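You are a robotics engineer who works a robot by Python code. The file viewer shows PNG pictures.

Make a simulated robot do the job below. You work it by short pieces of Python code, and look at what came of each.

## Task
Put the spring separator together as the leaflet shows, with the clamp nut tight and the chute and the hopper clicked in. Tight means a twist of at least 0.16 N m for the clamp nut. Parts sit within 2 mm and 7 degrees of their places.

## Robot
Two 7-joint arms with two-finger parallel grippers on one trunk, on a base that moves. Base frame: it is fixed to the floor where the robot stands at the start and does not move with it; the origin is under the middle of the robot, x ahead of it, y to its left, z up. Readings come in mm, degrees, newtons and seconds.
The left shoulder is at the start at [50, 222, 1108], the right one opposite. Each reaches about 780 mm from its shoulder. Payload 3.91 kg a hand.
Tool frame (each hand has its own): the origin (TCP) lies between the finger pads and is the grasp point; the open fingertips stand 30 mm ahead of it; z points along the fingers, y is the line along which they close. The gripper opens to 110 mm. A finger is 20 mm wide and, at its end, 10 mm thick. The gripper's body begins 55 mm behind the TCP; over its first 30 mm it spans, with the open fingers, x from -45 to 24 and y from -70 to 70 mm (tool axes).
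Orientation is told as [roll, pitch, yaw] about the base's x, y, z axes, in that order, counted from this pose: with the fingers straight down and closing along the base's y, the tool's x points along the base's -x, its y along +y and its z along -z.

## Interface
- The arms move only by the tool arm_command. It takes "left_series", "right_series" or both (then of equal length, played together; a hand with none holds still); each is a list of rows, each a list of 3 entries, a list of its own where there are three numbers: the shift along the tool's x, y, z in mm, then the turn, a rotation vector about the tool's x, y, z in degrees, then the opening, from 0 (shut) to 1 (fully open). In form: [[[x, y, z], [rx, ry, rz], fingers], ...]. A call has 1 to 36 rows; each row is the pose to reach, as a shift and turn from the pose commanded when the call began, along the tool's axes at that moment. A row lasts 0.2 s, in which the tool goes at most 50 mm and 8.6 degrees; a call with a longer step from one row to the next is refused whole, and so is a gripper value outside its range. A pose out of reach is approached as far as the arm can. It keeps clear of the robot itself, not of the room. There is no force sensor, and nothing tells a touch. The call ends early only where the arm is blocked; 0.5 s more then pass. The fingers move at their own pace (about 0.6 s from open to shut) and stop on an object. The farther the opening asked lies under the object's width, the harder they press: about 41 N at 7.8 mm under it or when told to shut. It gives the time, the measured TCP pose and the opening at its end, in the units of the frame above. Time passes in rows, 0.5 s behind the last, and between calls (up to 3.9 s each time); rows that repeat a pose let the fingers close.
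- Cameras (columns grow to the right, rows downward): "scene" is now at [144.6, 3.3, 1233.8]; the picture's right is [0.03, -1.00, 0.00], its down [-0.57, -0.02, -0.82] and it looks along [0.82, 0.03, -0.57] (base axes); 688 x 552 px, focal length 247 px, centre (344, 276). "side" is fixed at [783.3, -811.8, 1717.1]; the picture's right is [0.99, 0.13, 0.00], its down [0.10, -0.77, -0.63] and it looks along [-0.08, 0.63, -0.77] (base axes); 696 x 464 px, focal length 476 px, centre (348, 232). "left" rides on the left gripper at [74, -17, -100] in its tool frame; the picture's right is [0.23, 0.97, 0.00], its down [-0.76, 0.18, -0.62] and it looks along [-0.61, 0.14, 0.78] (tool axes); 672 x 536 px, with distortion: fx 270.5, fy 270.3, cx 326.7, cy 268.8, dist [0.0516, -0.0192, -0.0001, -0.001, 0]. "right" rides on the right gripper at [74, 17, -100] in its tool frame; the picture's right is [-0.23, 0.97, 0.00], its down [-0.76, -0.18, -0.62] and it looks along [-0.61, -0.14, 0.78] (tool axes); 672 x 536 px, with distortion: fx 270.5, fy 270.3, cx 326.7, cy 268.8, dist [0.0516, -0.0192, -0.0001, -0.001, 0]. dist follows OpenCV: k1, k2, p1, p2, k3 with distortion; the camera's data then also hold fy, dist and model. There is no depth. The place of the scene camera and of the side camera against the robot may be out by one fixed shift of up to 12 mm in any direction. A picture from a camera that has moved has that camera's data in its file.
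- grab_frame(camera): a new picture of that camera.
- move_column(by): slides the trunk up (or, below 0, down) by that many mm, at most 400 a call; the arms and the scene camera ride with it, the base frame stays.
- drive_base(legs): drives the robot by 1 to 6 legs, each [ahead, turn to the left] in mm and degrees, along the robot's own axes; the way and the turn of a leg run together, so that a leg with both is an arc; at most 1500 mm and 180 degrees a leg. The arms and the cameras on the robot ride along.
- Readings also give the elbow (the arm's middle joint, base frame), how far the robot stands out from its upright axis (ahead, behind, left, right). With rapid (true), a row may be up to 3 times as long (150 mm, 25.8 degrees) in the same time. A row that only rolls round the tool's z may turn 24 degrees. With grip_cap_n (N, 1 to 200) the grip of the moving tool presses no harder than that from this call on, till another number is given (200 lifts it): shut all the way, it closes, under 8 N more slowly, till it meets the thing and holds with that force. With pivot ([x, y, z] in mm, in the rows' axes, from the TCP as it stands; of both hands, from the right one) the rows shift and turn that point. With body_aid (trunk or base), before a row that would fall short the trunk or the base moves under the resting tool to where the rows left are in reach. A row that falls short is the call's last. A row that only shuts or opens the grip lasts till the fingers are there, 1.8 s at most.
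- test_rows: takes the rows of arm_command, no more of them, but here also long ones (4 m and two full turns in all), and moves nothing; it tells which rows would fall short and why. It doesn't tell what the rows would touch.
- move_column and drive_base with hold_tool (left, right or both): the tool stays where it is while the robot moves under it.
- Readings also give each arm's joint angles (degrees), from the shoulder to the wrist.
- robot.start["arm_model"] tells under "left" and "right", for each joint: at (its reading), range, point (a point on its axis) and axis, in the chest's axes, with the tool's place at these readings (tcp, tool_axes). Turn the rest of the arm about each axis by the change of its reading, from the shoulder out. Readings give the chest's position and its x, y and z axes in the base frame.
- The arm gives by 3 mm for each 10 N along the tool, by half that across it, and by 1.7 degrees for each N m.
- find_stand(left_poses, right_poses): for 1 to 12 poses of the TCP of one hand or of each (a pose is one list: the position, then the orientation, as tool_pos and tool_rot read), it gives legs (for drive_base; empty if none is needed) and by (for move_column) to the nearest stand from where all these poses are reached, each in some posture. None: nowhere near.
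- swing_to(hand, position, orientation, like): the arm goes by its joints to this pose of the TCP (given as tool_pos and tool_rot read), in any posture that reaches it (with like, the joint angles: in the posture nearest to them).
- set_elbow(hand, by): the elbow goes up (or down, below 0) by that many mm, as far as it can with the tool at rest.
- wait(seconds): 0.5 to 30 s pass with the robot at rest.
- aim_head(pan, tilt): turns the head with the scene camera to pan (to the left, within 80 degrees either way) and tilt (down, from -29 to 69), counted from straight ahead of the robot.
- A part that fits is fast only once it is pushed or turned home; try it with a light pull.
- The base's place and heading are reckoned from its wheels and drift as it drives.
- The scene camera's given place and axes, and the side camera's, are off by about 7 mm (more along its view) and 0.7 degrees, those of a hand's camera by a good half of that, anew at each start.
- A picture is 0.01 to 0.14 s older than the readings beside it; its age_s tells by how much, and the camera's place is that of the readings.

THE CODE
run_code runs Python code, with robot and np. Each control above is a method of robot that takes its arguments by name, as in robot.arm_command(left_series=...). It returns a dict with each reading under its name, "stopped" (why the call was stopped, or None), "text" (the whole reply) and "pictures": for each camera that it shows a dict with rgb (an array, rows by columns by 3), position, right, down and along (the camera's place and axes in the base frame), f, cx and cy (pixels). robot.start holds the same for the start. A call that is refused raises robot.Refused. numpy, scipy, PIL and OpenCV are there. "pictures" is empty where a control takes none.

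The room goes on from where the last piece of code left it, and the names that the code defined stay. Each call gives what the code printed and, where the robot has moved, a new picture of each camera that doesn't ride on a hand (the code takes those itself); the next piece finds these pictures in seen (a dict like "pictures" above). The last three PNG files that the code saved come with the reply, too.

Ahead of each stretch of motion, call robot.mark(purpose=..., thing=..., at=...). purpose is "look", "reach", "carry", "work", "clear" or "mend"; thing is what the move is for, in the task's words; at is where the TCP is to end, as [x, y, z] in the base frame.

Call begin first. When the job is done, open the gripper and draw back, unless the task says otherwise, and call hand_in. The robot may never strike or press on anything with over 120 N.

Request:
begin()

```text
The code runs in /workdir/runs/start0.
time_s: 0.0
left_tool_pos: [345.6, 210.2, 1070.2]
left_tool_rot: [0.0, 0.1, 0.0]
left_gripper_width: 110.2
left_joint angles: [105.6, 55.2, -76.2, 119.0, 111.6, -108.3, 68.5]
left_elbow: [227.1, 455.5, 1160.0]
right_tool_pos: [378.9, -140.4, 1101.0]
right_tool_rot: [-0.1, 0.0, 0.0]
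right_gripper_width: 110.0
right_joint angles: [100.8, 36.7, -67.1, 106.0, -72.1, 115.2, -104.8]
right_elbow: [294.1, -385.5, 1160.4]
trunk travel left (down, up): [-350.0, 132.0]
robot x, y, heading: [2.5, 1.3, -0.2]
stands out: [423.0, 293.0, 520.0, 453.0]
chest position: [0.1, 0.4, 1108.3]
chest axes: [[1.0, 0.0, 0.0], [0.0, 1.0, 0.0], [0.0, 0.0, 1.0]]
head pan, tilt: [1.8, 35.0]
at 0 s; pictures: scene, side
```

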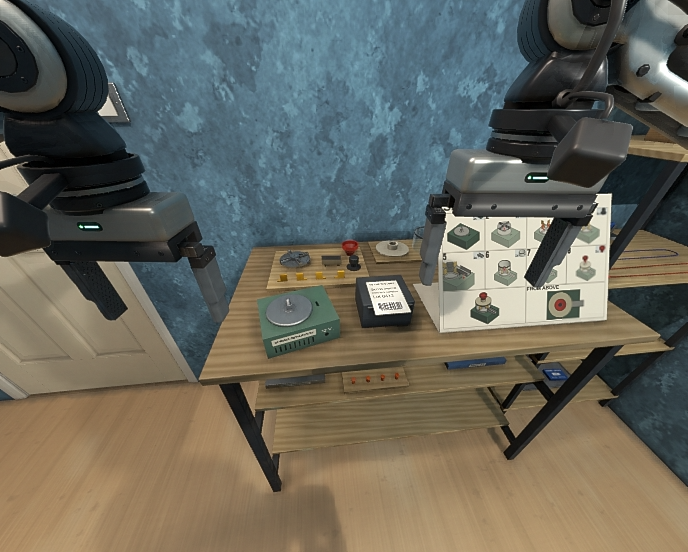

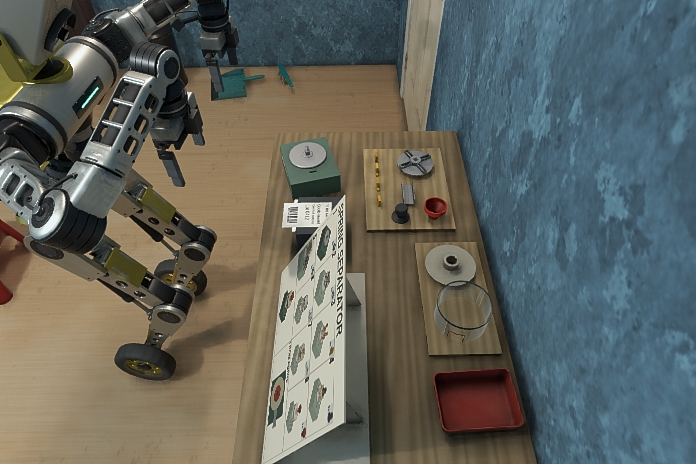

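```python
from PIL import Image
import cv2, os, json
print(robot.start.keys())
print(robot.start["arm_model"])
pics={}
for c in ["scene","side","left","right"]:
    r=robot.grab_frame(camera=c)
    p=r["pictures"][c]
    pics[c]=p
    print(c,{k:v for k,v in p.items() if k!="rgb"})
    Image.fromarray(p["rgb"]).save(f"s_{c}.png")
print(os.getcwd())
```

```text
dict_keys(['stopped', 'text', 'time_s', 'left_tool_pos', 'left_tool_rot', 'left_gripper_width', 'left_joint angles', 'left_elbow', 'right_tool_pos', 'right_tool_rot', 'right_gripper_width', 'right_joint angles', 'right_elbow', 'trunk travel left (down, up)', 'robot x, y, heading', 'stands out', 'chest position', 'chest axes', 'head pan, tilt', 'pictures', 'arm_model'])
{'left': {'at': [105.6, 55.17, -76.19, 118.99, 111.62, -108.3, 68.5], 'range': [[-66.0, 170.0], [-23.0, 147.0], [-147.0, 147.0], [2.0, 144.0], [-164.0, 164.0], [-115.0, 115.0], [-172.0, 172.0]], 'point': [[50.0, 157.8, 0.0], [50.0, 222.2, 0.0], [99.1, 295.5, 13.7], [227.8, 455.4, 54.6], [276.4, 383.0, 90.5], [344.7, 210.1, 152.1], [344.7, 210.1, 97.1]], 'axis': [[0.0, -1.0, 0.0], [-0.2689, 0.0, 0.9632], [-0.5502, -0.8208, -0.1536], [0.4498, -0.1364, -0.8826], [-0.3487, 0.883, -0.3141], [-0.9301, -0.3672, 0.0001], [0.0001, 0.0002, 1.0]], 'slides': [False, False, False, False, False, False, False], 'tcp': [344.7, 210.0, -37.9], 'tool_axes': [[-1.0, -0.0007, 0.0001], [-0.0007, 1.0, -0.0002], [-0.0001, -0.0002, -1.0]]}, 'right': {'at': [100.81, 36.67, -67.08, 106.03, -72.07, 115.16, -104.83], 'range': [[-66.0, 170.0], [-23.0, 147.0], [-147.0, 147.0], [2.0, 144.0], [-164.0, 164.0], [-115.0, 115.0], [-172.0, 172.0]], 'point': [[50.0, -157.8, 0.0], [50.0, -222.2, 0.0], [120.3, -275.6, 13.4], [293.8, -385.2, 54.5], [332.9, -311.9, 99.3], [378.2, -140.6, 182.5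], [378.2, -140.6, 127.5]], 'axis': [[0.0, -1.0, 0.0], [0.1876, 0.0, -0.9822], [0.7879, -0.5971, 0.1505], [-0.4012, -0.3124, 0.8611], [0.2314, 0.875, 0.4252], [-0.9667, 0.2558, -0.0001], [0.0001, 0.0, -1.0]], 'slides': [False, False, False, False, False, False, False], 'tcp': [378.2, -140.6, -7.5], 'tool_axes': [[-1.0, -0.0002, -0.0001], [-0.0002, 1.0, 0.0], [0.0001, 0.0, -1.0]]}}
scene {'position': array([ 144.6,    3.3, 1233.8]), 'right': array([ 0.0317, -0.9995,  0.    ]), 'down': array([-0.5731, -0.0182, -0.8193]), 'along': array([ 0.8189,  0.026 , -0.5734]), 'f': 246.6, 'cx': 344.0, 'cy': 276.0, 'age_s': 0.097}
side {'position': array([ 783.3, -811.8, 1717.1]), 'right': array([0.9911, 0.1331, 0.    ]), 'down': array([ 0.103 , -0.7672, -0.633 ]), 'along': array([-0.0843,  0.6274, -0.7741]), 'f': 475.6, 'cx': 348.0, 'cy': 232.0, 'age_s': 0.079}
left {'position': array([ 270.8,  193.6, 1169.3]), 'right': array([-2.283e-01,  9.736e-01, -9.000e-04]), 'down': array([0.7613, 0.1791, 0.6231]), 'along': array([ 0.6069,  0.1416, -0.7821]), 'f': 270.5, 'cx': 326.7, 'cy': 268.8, 'fy': 270.3, 'dist': array([ 0.0516, -0.0192, -0.0001, -0.001 ,  0.    ]), 'model': 'radial', 'age_s': 0.107}
right {'position': array([ 303.1, -123.4, 1201.5]), 'right': array([ 2.253e-01,  9.743e-01, -3.000e-04]), 'down': array([ 0.7621, -0.1762,  0.6231]), 'along': array([ 0.607 , -0.1406, -0.7822]), 'f': 270.5, 'cx': 326.7, 'cy': 268.8, 'fy': 270.3, 'dist': array([ 0.0516, -0.0192, -0.0001, -0.001 ,  0.    ]), 'model': 'radial', 'age_s': 0.092}
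/workdir/runs/start0
at 0 s; pictures: s_side.png, s_left.png, s_right.png
```

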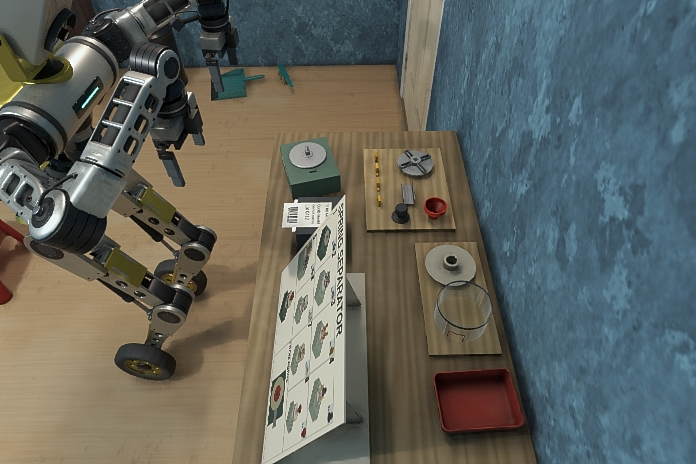

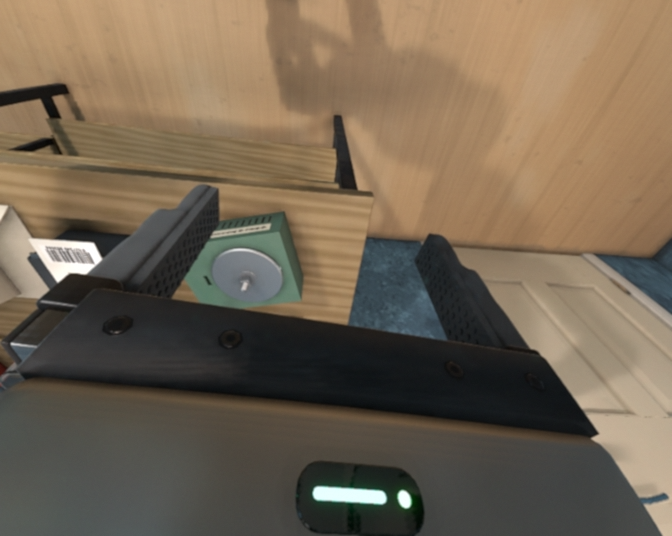

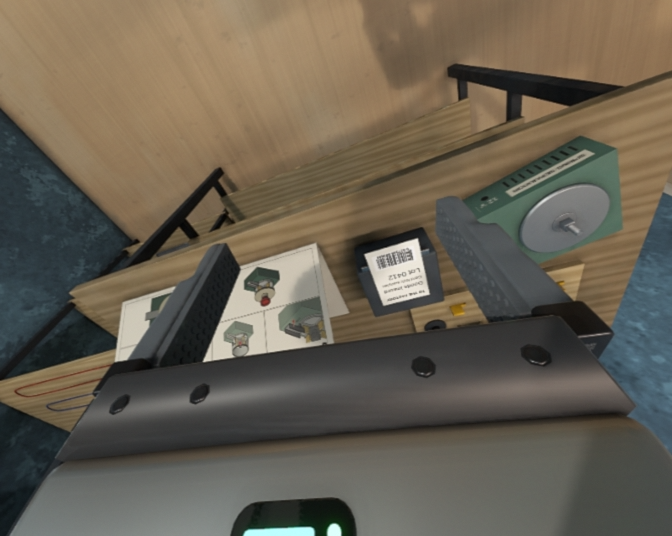

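```python
def crop(p,box,s,name):
    im=p["rgb"] if isinstance(p,dict) else p
    x0,y0,x1,y1=box
    c=cv2.resize(im[y0:y1,x0:x1],None,fx=s,fy=s,interpolation=cv2.INTER_CUBIC)
    Image.fromarray(c).save(name)
crop(pics["scene"],(410,180,630,345),5,"a.png")
crop(pics["scene"],(240,220,440,365),6,"b.png")
crop(pics["side"],(340,130,530,370),5,"c.png")
```

```text
at 0 s; pictures: a.png, b.png, c.png
```

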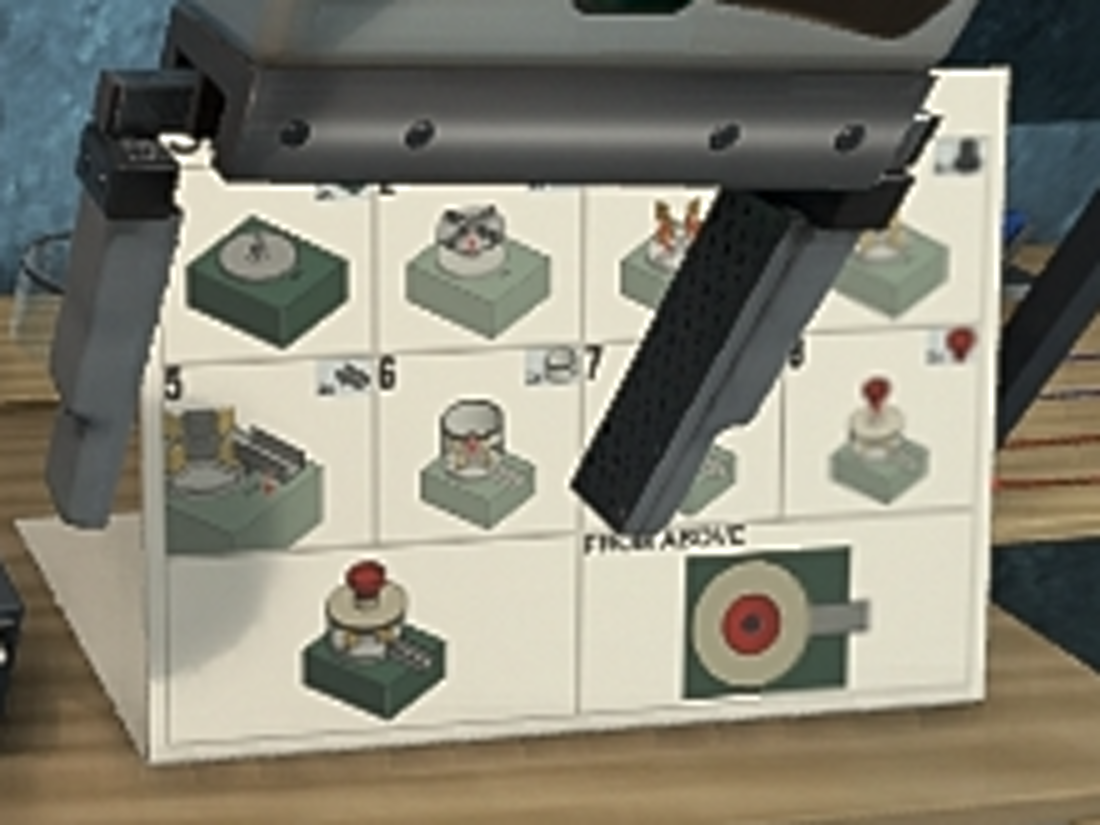

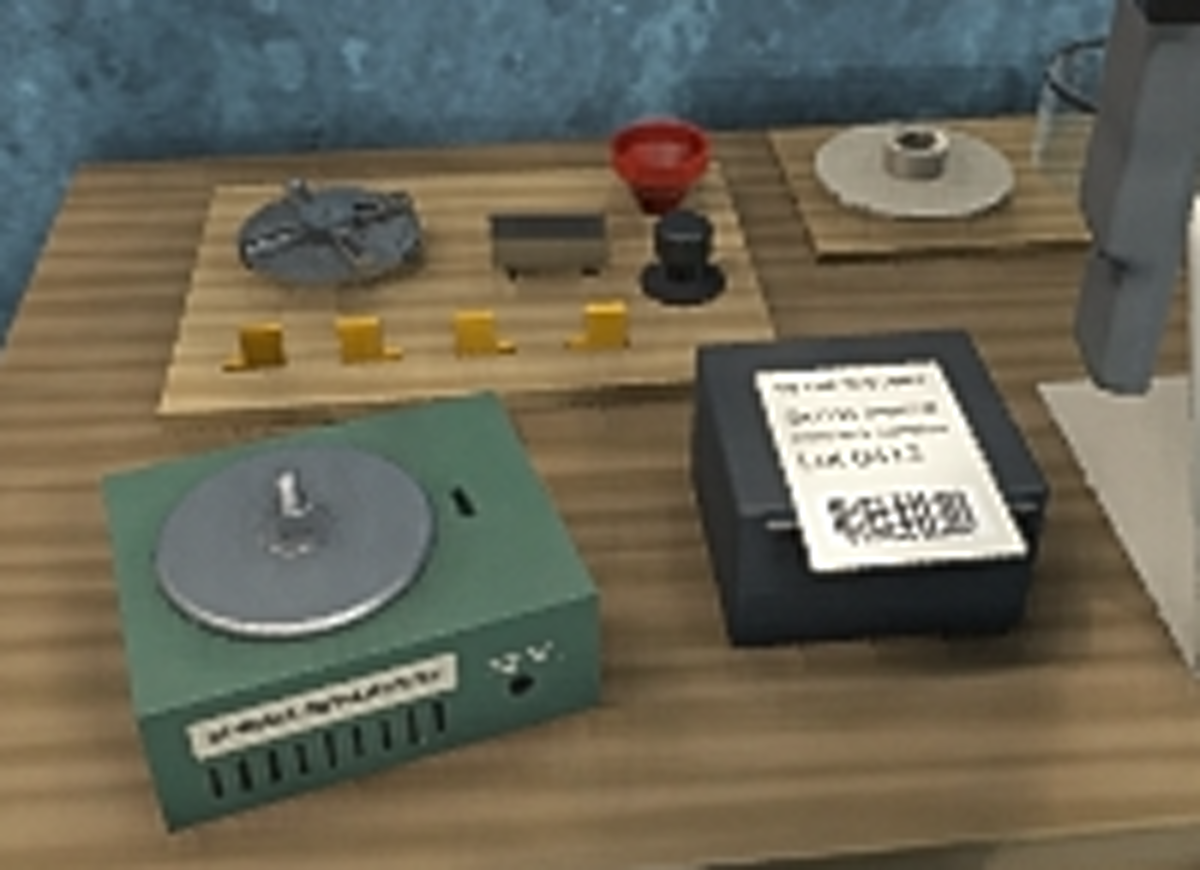

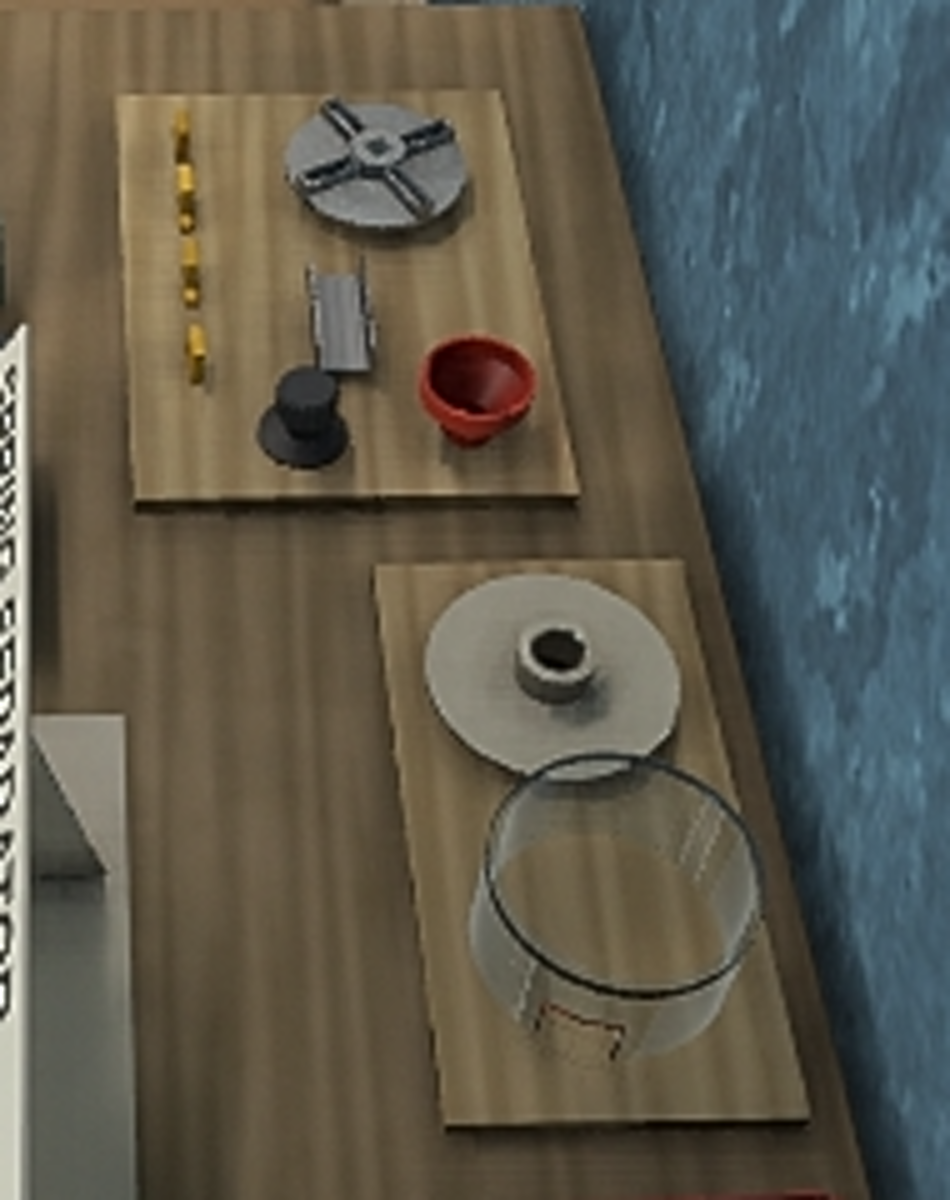

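```python
from scipy.spatial.transform import Rotation as Rot
def ray(p,u,v):
    if 'dist' in p:
        K=np.array([[p['f'],0,p['cx']],[0,p['fy'],p['cy']],[0,0,1]])
        x,y=cv2.undistortPoints(np.array([[[u,v]]],float),K,np.array(p['dist'],float))[0,0]
    else:
        x=(u-p['cx'])/p['f']; y=(v-p['cy'])/p['f']
    d=np.array(p['along'])+x*np.array(p['right'])+y*np.array(p['down'])
    return np.array(p['position'],float),d/np.linalg.norm(d)
def proj(p,X):
    X=np.atleast_2d(np.array(X,float))-p['position']
    c=np.stack([X@p['right'],X@p['down'],X@p['along']],1)
    if 'dist' in p:
        K=np.array([[p['f'],0,p['cx']],[0,p['fy'],p['cy']],[0,0,1]])
        return cv2.projectPoints(c,np.zeros(3),np.zeros(3),K,np.array(p['dist'],float))[0][:,0]
    return np.stack([p['cx']+p['f']*c[:,0]/c[:,2],p['cy']+p['f']*c[:,1]/c[:,2]],1)
def tri(*obs):
    A=np.zeros((3,3));b=np.zeros(3);rs=[]
    for p,u,v in obs:
        o,d=ray(p,u,v);M=np.eye(3)-np.outer(d,d);A+=M;b+=M@o;rs.append((o,d))
    X=np.linalg.solve(A,b)
    return X.round(1),[round(float(np.linalg.norm(np.cross(X-o,d))),1) for o,d in rs]
def onz(p,u,v,z):
    o,d=ray(p,u,v);return (o+d*(z-o[2])/d[2]).round(1)
S=pics['scene'];D=pics['side'];L=pics['left'];R=pics['right']
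def b(x,y):return (S,240+x/6-0.42,220+y/6-0.42)
def c(x,y):return (D,340+x/5-0.4,130+y/5-0.4)
print('board1 FL',tri(b(160,412),c(117,95)))
print('board1 BL',tri(b(215,186),c(500,92)))
print('board2 FL',tri(b(815,256),c(376,565)))
print('rotor',tri(b(330,228),c(378,147)))
print('nut top',tri(b(683,222),c(306,385)))
print('hopper',tri(b(660,145),c(478,375)))
print('lid',tri(b(916,140),c(557,650)))
print('shaft top',tri(b(287,476),(D,308,147),(L,243,289),(R,577,231)))
print('table FL',tri((S,199,379),(D,277,132),(L,373,194)))
print('table BL',tri((S,252,247),(D,456,131)))
for n,(s1,s2) in dict(v1=((262,328),(183,120)),v2=((358,320),(186,175)),v3=((475,314),(190,250)),v4=((605,305),(196,335))).items(): print(n,tri(b(*s1),c(*s2)))
print('leaflet top L',tri((S,444,206),(D,345,196)))
print('leaflet bot L',tri((S,440,332),(R,317,243)))
crop(D,(250,125,380,260),8,"a.png")
crop(D,(250,185,380,464),4,"b.png")
```

```text
board1 FL (array([685.8, 239.1, 807.7]), [0.2, 0.2])
board1 BL (array([904.6, 271.1, 806.8]), [0.6, 0.6])
board2 FL (array([849.8, -79.2, 798.7]), [0.3, 0.3])
rotor (array([834.6, 189.4, 824.4]), [4.3, 4.3])
nut top (array([807.3,  -5.2, 843.6]), [0.4, 0.4])
hopper (array([890.9,   8.9, 845.8]), [1.1, 1.1])
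lid (array([ 932.4, -142.4,  829.3]), [0.3, 0.3])
shaft top (array([549.7, 139.3, 890. ]), [2.6, 5.6, 0.6, 8.4])
table FL (array([415.3, 297. , 790.8]), [0.8, 2.0, 2.3])
table BL (array([955.3, 375.1, 791.7]), [0.1, 0.1])
v1 (array([726.8, 198. , 828.8]), [0.4, 0.4])
v2 (array([732.9, 152.3, 830.2]), [0.2, 0.2])
v3 (array([740.5,  96.1, 829.4]), [0.1, 0.1])
v4 (array([749.3,  33.2, 830.5]), [0.2, 0.2])
leaflet top L (array([ 690.3, -195.2, 1052.7]), [8.0, 8.0])
leaflet bot L (array([ 547.5, -202. ,  803.1]), [5.6, 5.6])
at 0 s; pictures: a.png, b.png
```

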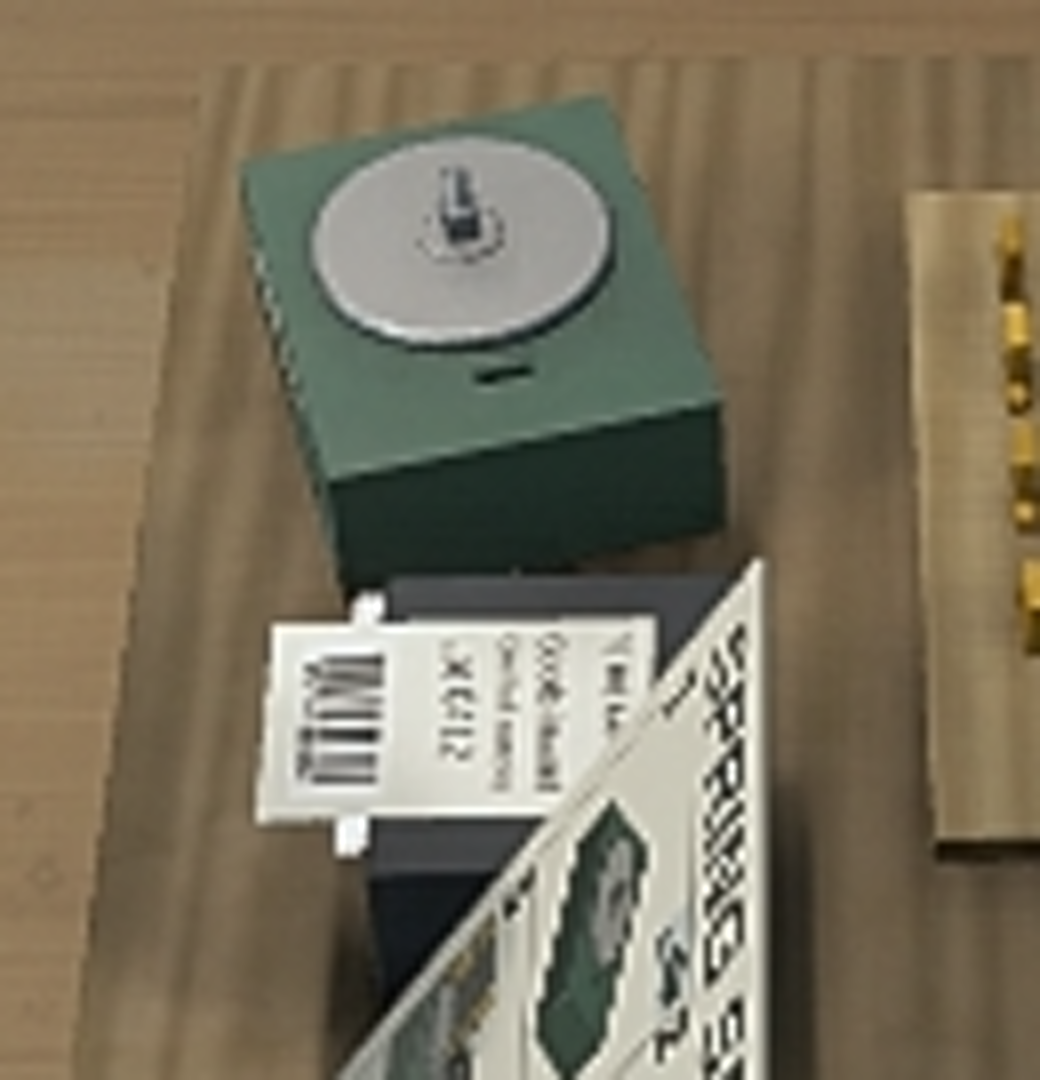

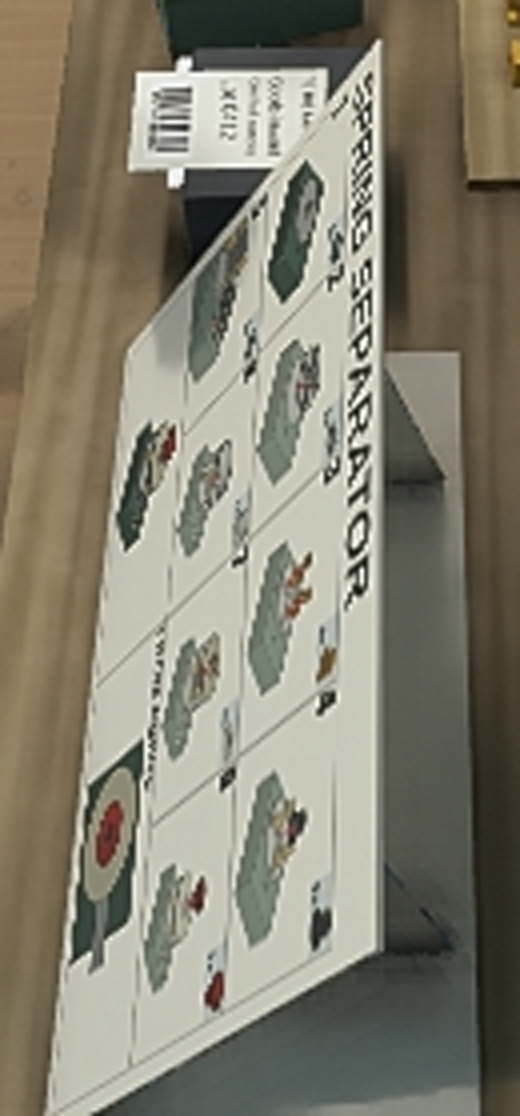

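```python
print('wheel R',onz(D,145,362,80),onz(D,175,368,80),'wheel L',onz(D,180,275,80),onz(D,207,280,80))
print('knee',onz(D,170,315,250),onz(D,200,238,250))
print('legs',onz(S,278,491,0),onz(S,510,459,0))
print('table FL,FR',onz(S,199,379,792),onz(S,661,337,792),onz(D,233,463,792),onz(D,277,132,792))
print('table back',onz(S,252,247,792),onz(D,456,131,792),onz(D,538,463,792))
print('low shelf corner',tri((S,272,451),(L,335,150)))
print('shelf2',tri((S,256,409),(L,340,183)))
print('drum',onz(D,463,309,870),onz(D,463,323,800))
print('leaflet',onz(S,440,332,795),onz(S,607,319,795),tri((S,611,194),(D,345,422)))
print('printer',onz(S,356,278,860),onz(S,401,275,860),onz(S,414,303,860),onz(S,363,305,860))
r=robot.find_stand(left_poses=[[550,139,900,0,0,0],[835,189,820,0,0,0],[890,9,830,0,0,0],[932,-142,830,0,0,0],[950,-270,850,0,0,0]]);print(r['text'])
r=robot.find_stand(left_poses=[[550,139,900,0,0,0],[835,189,820,0,0,0],[890,9,830,0,0,0]]);print(r['text'])
crop(D,(0,0,260,400),3,"a.png")
crop(S,(180,330,688,552),2.5,"b.png")
```

```text
wheel R [ -45. -188.   80.] [  71.4 -195.4   80. ] wheel L [-53.8 194.5  80. ] [ 64.9 185.5  80. ]
knee [ 58.1 -75.9 250. ] [ 49.  269.3 250. ]
legs [442.3 269.3   0. ] [ 578.  -686.3   -0. ]
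table FL,FR [415.2 295.8 792. ] [ 553.3 -715.9  792. ] [ 549.  -621.4  792. ] [416.9 297.8 792. ]
table back [954.5 374.7 792. ] [955.2 374.9 792. ] [1092.7 -548.4  792. ]
low shelf corner (array([524.1, 285.3, 158.5]), [4.6, 4.6])
shelf2 (array([532.2, 292.1, 446.4]), [1.0, 1.0])
drum [ 949.5 -294.4  870. ] [ 962.6 -286.5  800. ]
leaflet [ 549.7 -208.9  795. ] [ 605.8 -635.8  795. ] (array([ 751.4, -606.9, 1058.9]), [0.3, 0.3])
printer [670.3 -11.4 860. ] [ 687.9 -131.1  860. ] [ 575.9 -143.1  860. ] [565.4 -26.4 860. ]
legs: [[0.0, -45.0], [424.3, 0.0], [0.0, 15.0]]
by: -100.0
legs: [[225.0, 0.0], [0.0, -60.0]]
by: -200.0
at 0 s; pictures: scene, side, a.png, b.png
```

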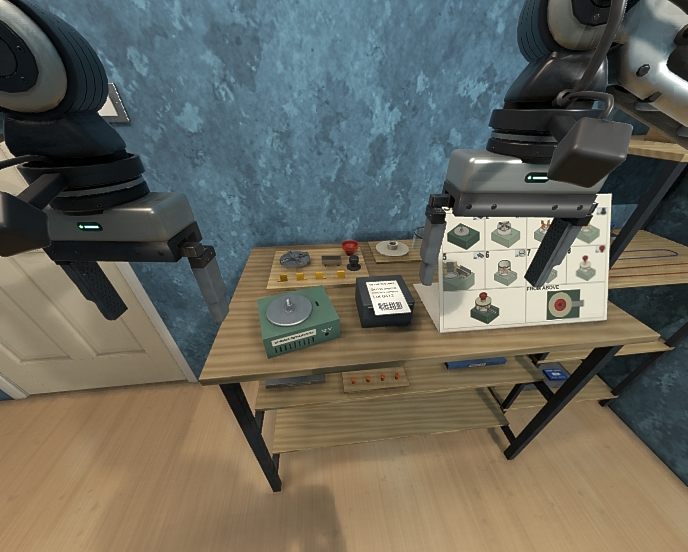

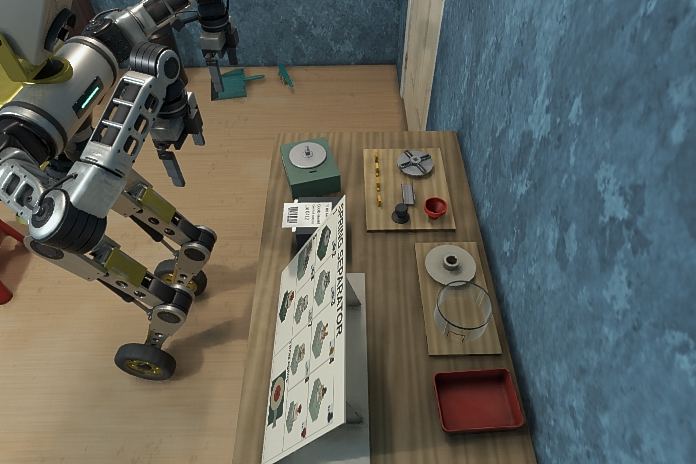

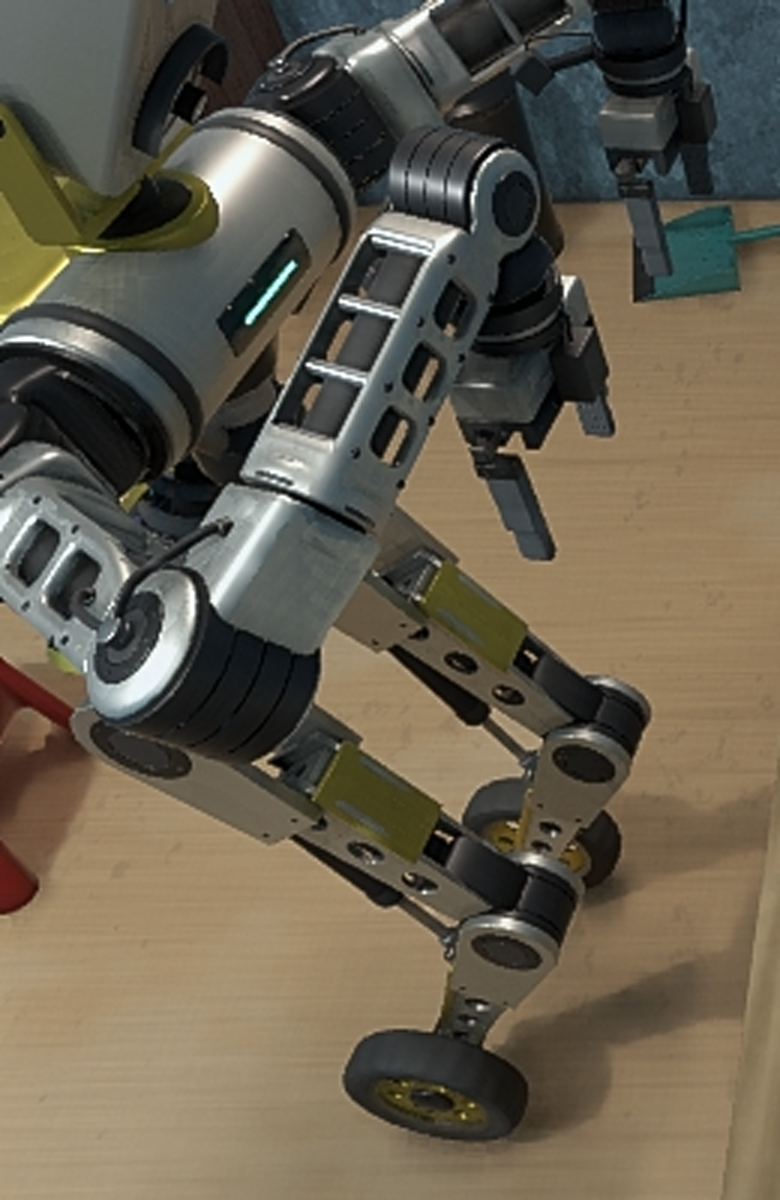

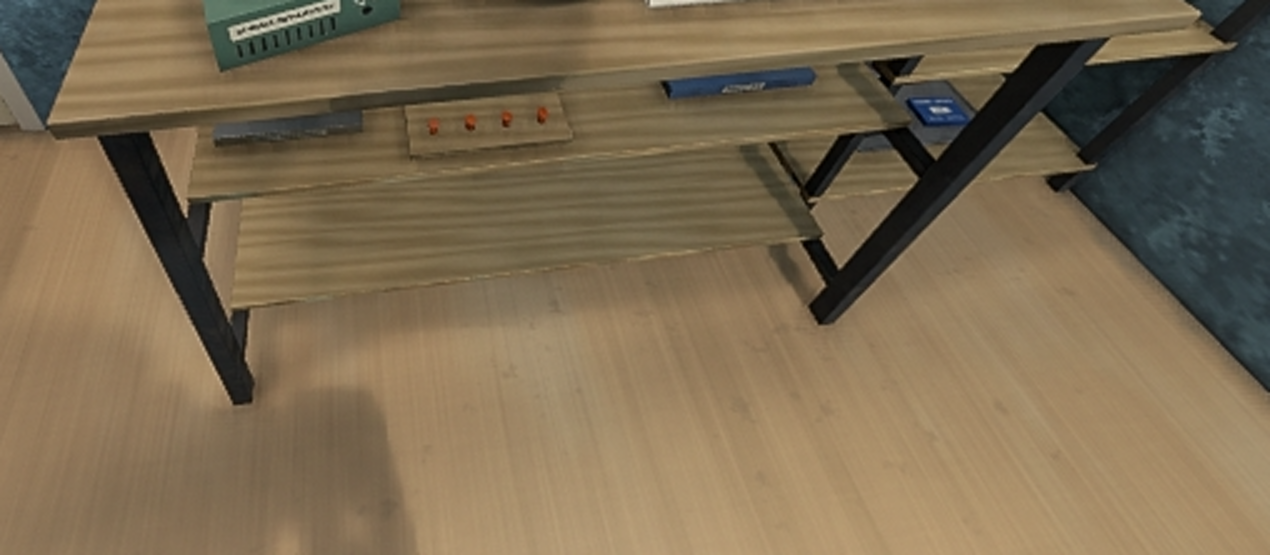

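```python
from scipy.spatial.transform import Slerp
R0=np.diag([-1.,1,-1])
def rpy2R(r): return Rot.from_euler('xyz',r,degrees=True).as_matrix()@R0
def R2rpy(M): return Rot.from_matrix(M@R0.T).as_euler('xyz',degrees=True)
def Rz(a): return Rot.from_euler('z',a,degrees=True).as_matrix()
last=dict(robot.start)
def upd(r):
    for k,v in r.items():
        if k not in('pictures',): last[k]=v
    return r
def meas(h): return np.array(last[h+'_tool_pos'],float),rpy2R(last[h+'_tool_rot'])
CAM={}
for h,p in (('left',L),('right',R)):
    P,M=meas(h)
    Rc=np.stack([p['right'],p['down'],p['along']],1)
    print(h,M.T@(p['position']-P),(M.T@Rc).round(4))
    U,_,Vt=np.linalg.svd(M.T@Rc)
    CAM[h]=(np.array([74.,17 if h=='right' else -17,-100]),U@Vt)
def camat(h,P,M):
    t,Rc=CAM[h];W=M@Rc
    return dict(position=np.array(P)+M@t,right=W[:,0],down=W[:,1],along=W[:,2],f=270.5,fy=270.3,cx=326.7,cy=268.8,dist=np.array([0.0516,-0.0192,-0.0001,-0.001,0]))
LB0=np.array([549.7,-208.9,795]);LB1=np.array([605.8,-635.8,795]);LT0=np.array([692,-185,1057.]);LT1=np.array([751.4,-606.9,1058.9])
def leaf(u,v): return (LT0*(1-u)+LT1*u)*(1-v)+(LB0*(1-u)+LB1*u)*v
def show(P,rpy):
    cam=camat('right',P,rpy2R(rpy));im=R['rgb'].copy()
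    for u in np.linspace(0,1,5):
        cv2.polylines(im,[proj(cam,[leaf(u,v) for v in np.linspace(0,1,9)]).astype(np.int32)],False,(255,0,0),1)
    for v in (0,.13,.42,.7,1):
        cv2.polylines(im,[proj(cam,[leaf(u,v) for u in np.linspace(0,1,9)]).astype(np.int32)],False,(255,0,0),1)
    return im
ims=[show([545,-400,1065],[0,-55,-5]),show([530,-400,1075],[0,-60,-5]),show([560,-380,1075],[8,-58,-12]),show([540,-400,1090],[-8,-58,5])]
Image.fromarray(np.vstack([np.hstack(ims[:2]),np.hstack(ims[2:])])).save('a.png')
```

```text
left [ 74.97284811 -16.6        -98.9692985 ] [[ 0.2283 -0.7602 -0.6083]
 [ 0.9736  0.1791  0.1416]
 [ 0.0013 -0.6244  0.781 ]]
right [  75.8          16.82456861 -100.52951751] [[-0.2253 -0.7621 -0.607 ]
 [ 0.9743 -0.1773 -0.1392]
 [-0.0014 -0.6228  0.7824]]
at 0 s; pictures: a.png
```

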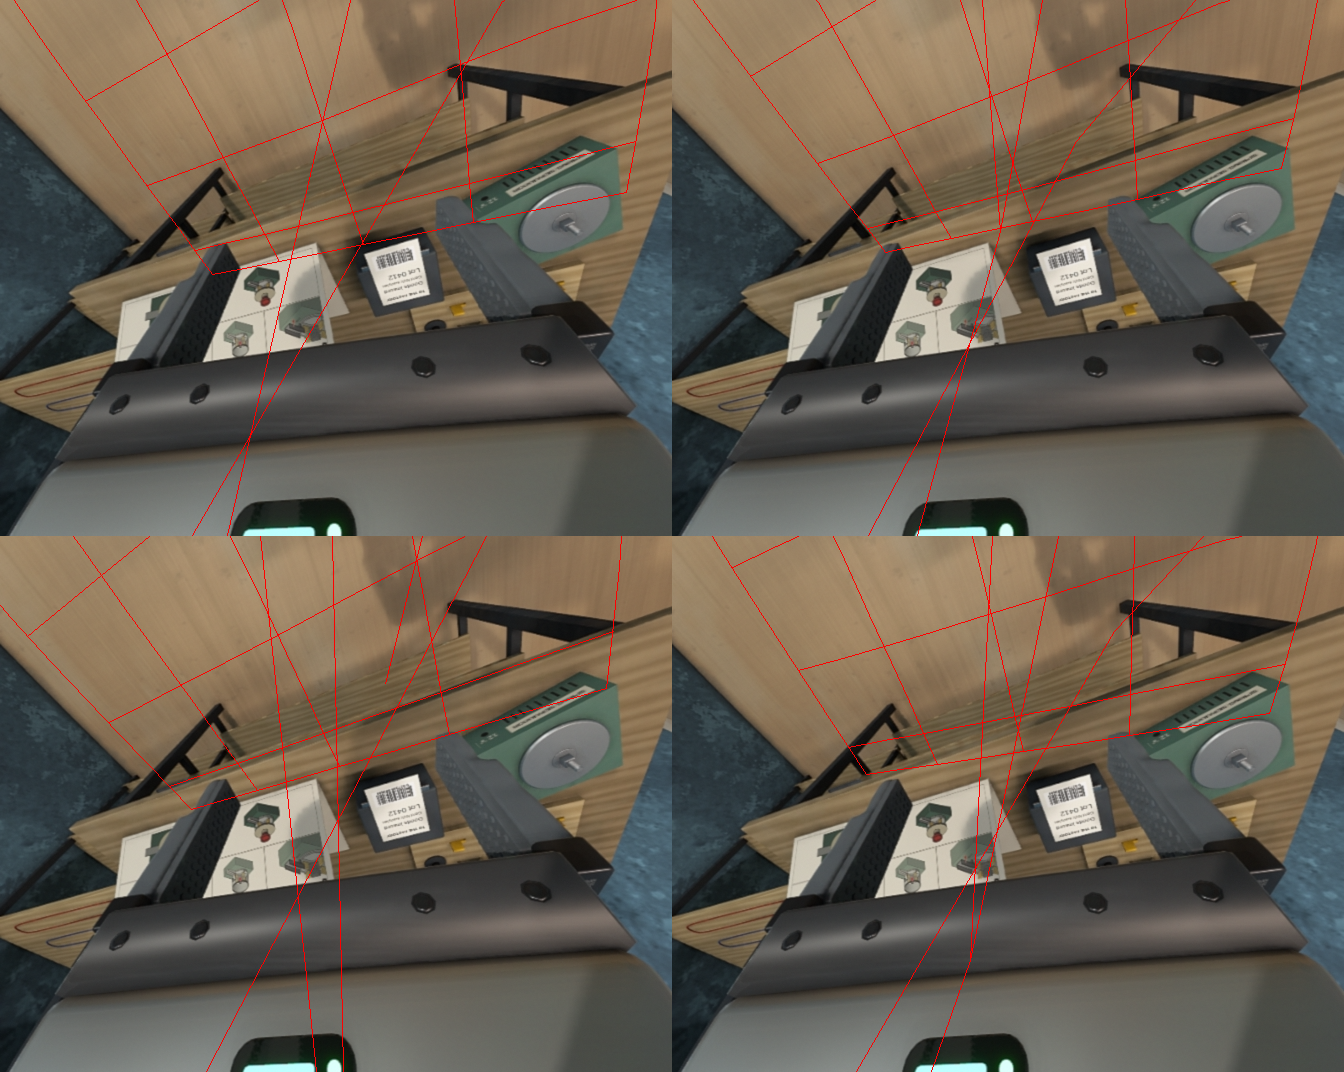

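```python
def mkcam(s):
    al=np.array([-74.,-17*s,95.6]);al=np.array([-0.6075,-0.1404*s,0.7818]);al/=np.linalg.norm(al)
    rt=np.cross(al,[0,0,1.])*1;rt/=np.linalg.norm(rt)
    if rt[1]<0: rt=-rt
    return np.array([74.,17*s,-100]),np.stack([rt,np.cross(al,rt),al],1)
CAM={'right':mkcam(1),'left':mkcam(-1)}
print(CAM)
def path_rows(P0,M0,way,g0,vmax=45,wmax=8.0,rollmax=20):
    """way: list of (P,M,g[,vmax]) -> rows relative to (P0,M0)"""
    rows=[];P=np.array(P0,float);M=M0;g=g0
    for w in way:
        Pn=np.array(w[0],float);Mn=w[1];gn=w[2];v=w[3] if len(w)>3 else vmax
        rv=Rot.from_matrix(M.T@Mn).as_rotvec();ang=np.degrees(np.linalg.norm(rv))
        dist=np.linalg.norm(Pn-P)
        pure=np.degrees(np.linalg.norm(rv[:2]))<0.01 and dist<0.01
        n=int(max(1,np.ceil(dist/v-1e-6),np.ceil(ang/(rollmax if pure else wmax)-1e-6)))
        for i in range(1,n+1):
            t=i/n;Pi=P+(Pn-P)*t;Mi=M@Rot.from_rotvec(rv*t).as_matrix()
            rows.append([(M0.T@(Pi-P0)).round(3).tolist(),np.degrees(Rot.from_matrix(M0.T@Mi).as_rotvec()).round(3).tolist(),float(round(g+(gn-g)*t,4))])
        P,M,g=Pn,Mn,gn
    return rows
cmd={h:[meas(h)[0],meas(h)[1],1.0] for h in('left','right')}
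def test(h,way,**k):
    rows=path_rows(cmd[h][0],cmd[h][1],way,cmd[h][2],**k)
    r=robot.test_rows(**{h+'_series':rows});print(len(rows),'rows:',r['text']);return r
cands=[([560,-400,1020],[0,-45,-5]),([555,-400,1040],[0,-42,-5]),([555,-380,1030],[5,-45,-10]),([565,-400,1000],[0,-50,-5])]
ims=[show(*x) for x in cands]
Image.fromarray(np.vstack([np.hstack(ims[:2]),np.hstack(ims[2:])])).save('a.png')
for x in cands: test('right',[(x[0],rpy2R(x[1]),1)])
```

```text
{'right': (array([  74.,   17., -100.]), array([[-0.22517575, -0.76172969, -0.60750618],
       [ 0.97431816, -0.17604419, -0.14040143],
       [ 0.        , -0.6235193 ,  0.78180795]])), 'left': (array([  74.,  -17., -100.]), array([[ 0.22517575, -0.76172969, -0.60750618],
       [ 0.97431816,  0.17604419,  0.14040143],
       [-0.        , -0.6235193 ,  0.78180795]]))}
8 rows: every row is in reach
8 rows: every row is in reach
7 rows: every row is in reach
8 rows: every row is in reach
at 0 s; pictures: scene, side, a.png
```

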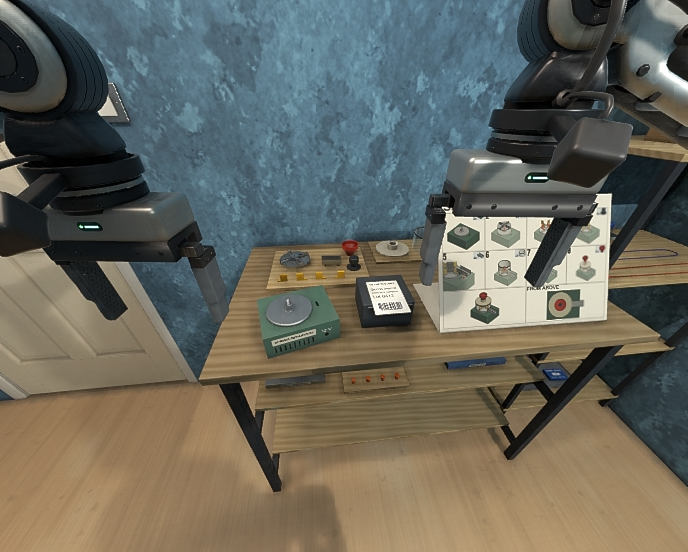

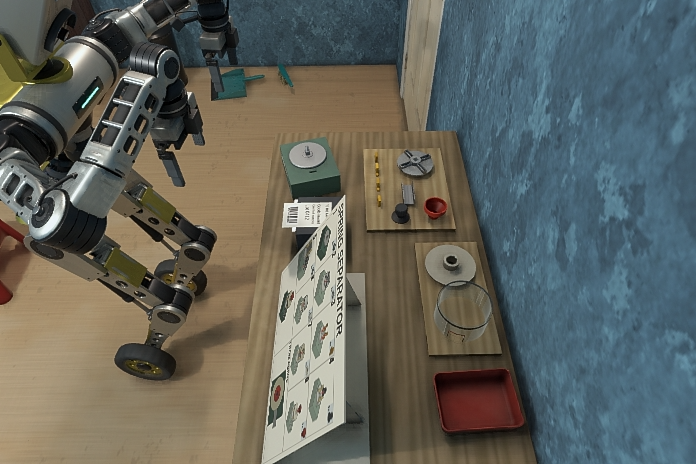

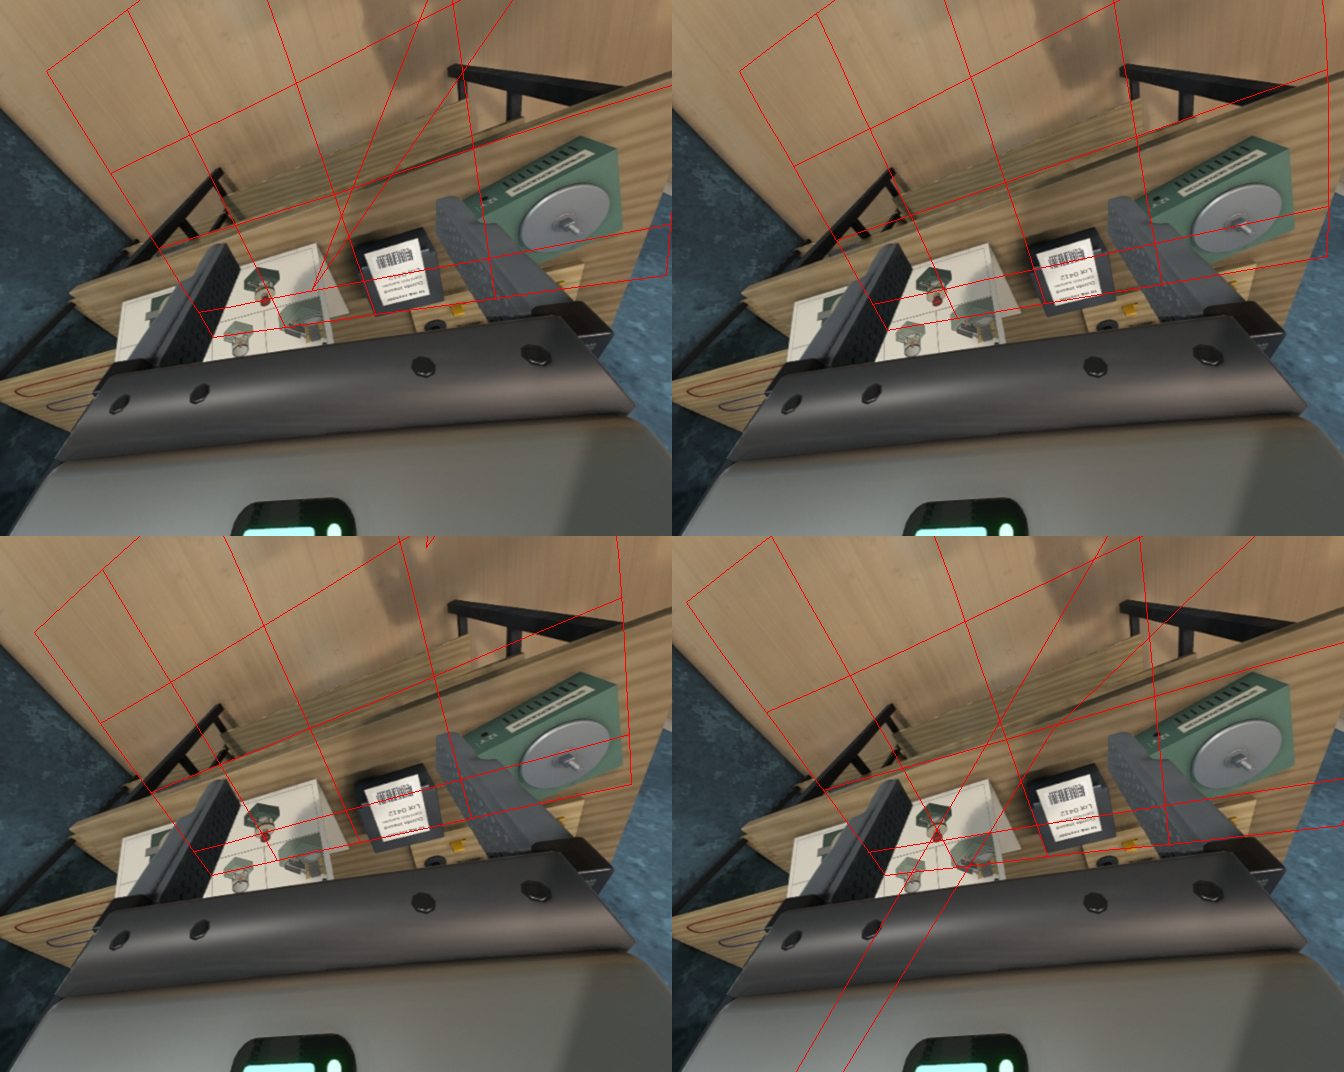

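```python
from scipy.optimize import minimize
pts=np.array([leaf(u,v) for u in (0.02,.25,.5,.75,.98) for v in (0.17,.42,.68)])
nL=np.cross(LB1-LB0,LT0-LB0);nL/=np.linalg.norm(nL);nL*=-np.sign(nL[0])
def cost(x):
    cam=camat('right',x[:3],rpy2R(x[3:]));cam.pop('dist')
    uv=proj(cam,pts)
    lim=243-(uv[:,0]-215)*0.2
    pen=np.sum(np.maximum(0,8-uv[:,1])**2)+np.sum(np.maximum(0,uv[:,1]-lim)**2)+np.sum(np.maximum(0,np.abs(uv[:,0]-336)-320)**2)
    g=uv.reshape(5,3,2)
    sc=min(np.linalg.norm(np.diff(g,axis=0),axis=2).min(),1.3*np.linalg.norm(np.diff(g,axis=1),axis=2).min())
    tip=x[:3]+rpy2R(x[3:])[:,2]*30
    return pen*.05-sc+max(0,80-(tip-LB0)@nL)**2+0.002*(x[3]**2+(x[5]-8)**2)
best=minimize(cost,[550,-410,1040,0,-52,8],method='Powell');print(best.x,best.fun)
x=best.x
Image.fromarray(show(x[:3],x[3:])).save('a.png')
test('right',[(x[:3],rpy2R(x[3:]),1)])
```

```text
[ 5.32459072e+02 -4.05460057e+02  1.06854788e+03  4.36190935e-01
 -4.95671855e+01  1.56485927e+01] -90.05869057865705
7 rows: right hand would fall short: row 7 (row 7: joint 7 at its end (1 is at the shoulder); short by 17.0 mm and 3.0 degrees; another posture of the arm reaches the last pose; with body_aid the robot looks for a place from which the rows are in reach)
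at 0 s; pictures: scene, side, a.png
```

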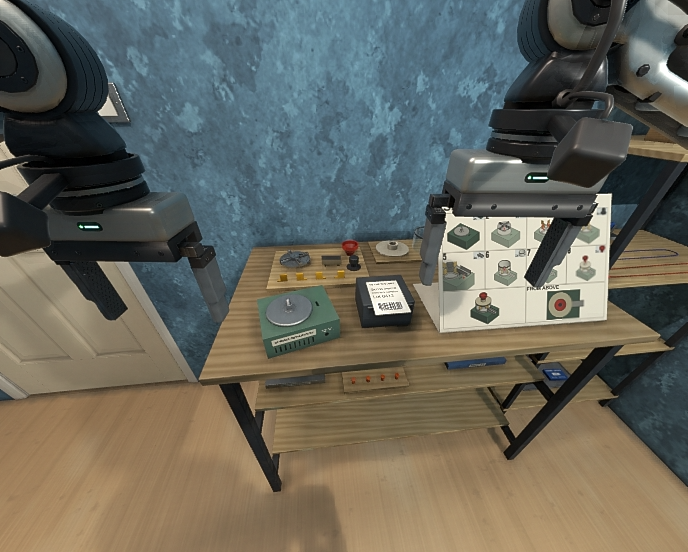

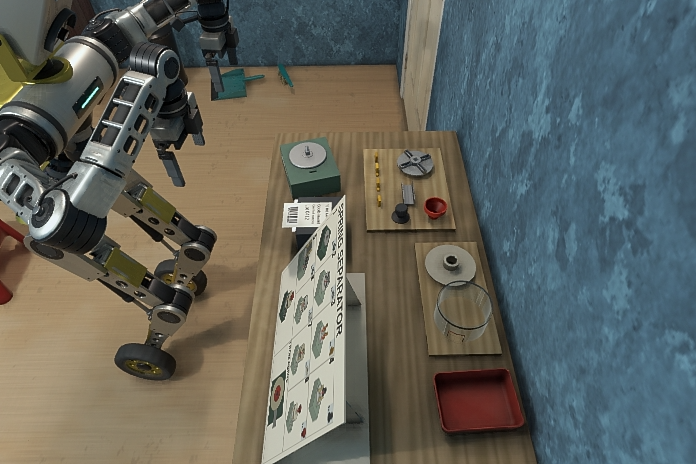

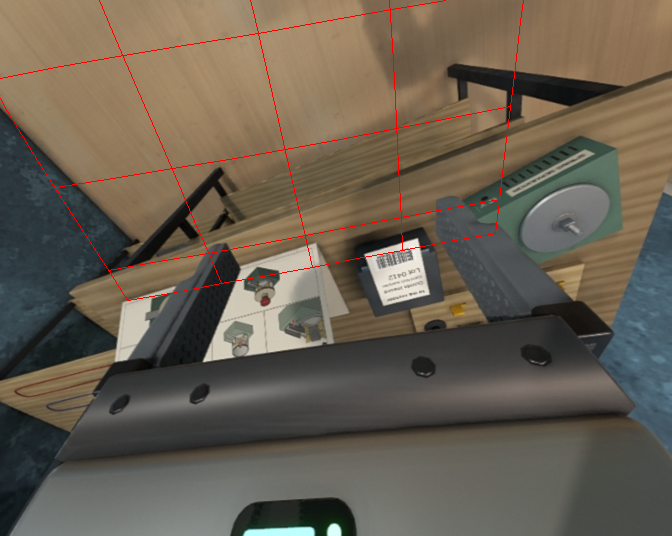

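```python
log=[]
def go(h,way,show=True,**k):
    kw={a:k.pop(a) for a in list(k) if a in('grip_cap_n','body_aid','rapid')}
    rows=path_rows(cmd[h][0],cmd[h][1],way,cmd[h][2],**k)
    assert len(rows)<=36,len(rows)
    r=upd(robot.arm_command(**{h+'_series':rows},**kw))
    P,M=meas(h)
    if r['stopped']:
        print('STOPPED',r['text']);cmd[h]=[P,M,way[-1][2]]
    else: cmd[h]=[np.array(way[-1][0],float),way[-1][1],way[-1][2]]
    if show: print(h,'t',r['time_s'],'pos',P,'err',(P-way[-1][0]).round(1),'rot',last[h+'_tool_rot'],'rerr',np.degrees(Rot.from_matrix(M@way[-1][1].T).as_rotvec()).round(2),'w',last[h+'_gripper_width'],'q',last[h+'_joint angles'],'elbow',last[h+'_elbow'])
    return r
shots={}
def snap(name,c):
    r=upd(robot.grab_frame(camera=c));p=r['pictures'][c]
    if c in cmd:
        p['tcp']=meas(c);p['cmd']=(cmd[c][0].copy(),cmd[c][1].copy());p['w']=last[c+'_gripper_width'];p['hand']=c
    shots[name]=p;Image.fromarray(p['rgb']).save(f'shot_{name}.png');return p
T=([540,-385,1058],rpy2R([0,-49,4]),1)
r=test('right',[T])
if 'every row' in r['text']:
    robot.mark(purpose='look',thing='leaflet',at=T[0])
    r=go('right',[T]);print(r['text']);print(r['pictures'].keys())
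    p=snap('leaf','right')
    Image.fromarray(cv2.resize(p['rgb'][:330][::-1,::-1],None,fx=2.4,fy=2.4,interpolation=cv2.INTER_CUBIC)).save('a.png')
```

```text
7 rows: every row is in reach
right t 2.6 pos [ 540.9 -384.7 1059. ] err [0.9 0.3 1. ] rot [0.3, -49.0, 3.9] rerr [0.2  0.01 0.13] w 110.0 q [90.6, 76.3, -76.8, 103.3, -107.0, 58.5, -153.1] elbow [140.8, -506.1, 1113.0]
time_s: 2.6
left_tool_pos: [345.6, 210.2, 1070.2]
left_tool_rot: [0.0, 0.1, 0.0]
left_gripper_width: 110.2
left_joint angles: [105.4, 55.2, -76.3, 119.2, 111.4, -108.1, 68.5]
left_elbow: [229.7, 454.5, 1164.8]
right_tool_pos: [540.9, -384.7, 1059.0]
right_tool_rot: [0.3, -49.0, 3.9]
right_gripper_width: 110.0
right_joint angles: [90.6, 76.3, -76.8, 103.3, -107.0, 58.5, -153.1]
right_elbow: [140.8, -506.1, 1113.0]
right joints allow a turn about the tool's z of: [320.0, -20.0]
trunk travel left (down, up): [-350.0, 132.0]
robot x, y, heading: [2.5, 1.3, -0.2]
stands out: [573.0, 293.0, 520.0, 568.0]
chest position: [0.5, -0.2, 1110.1]
chest axes: [[1.0, 0.0, 0.0], [0.0, 1.0, 0.0], [0.0, 0.0, 1.0]]
head pan, tilt: [1.8, 35.0]
dict_keys([])
at 3 s; pictures: scene, side, shot_leaf.png, a.png
```

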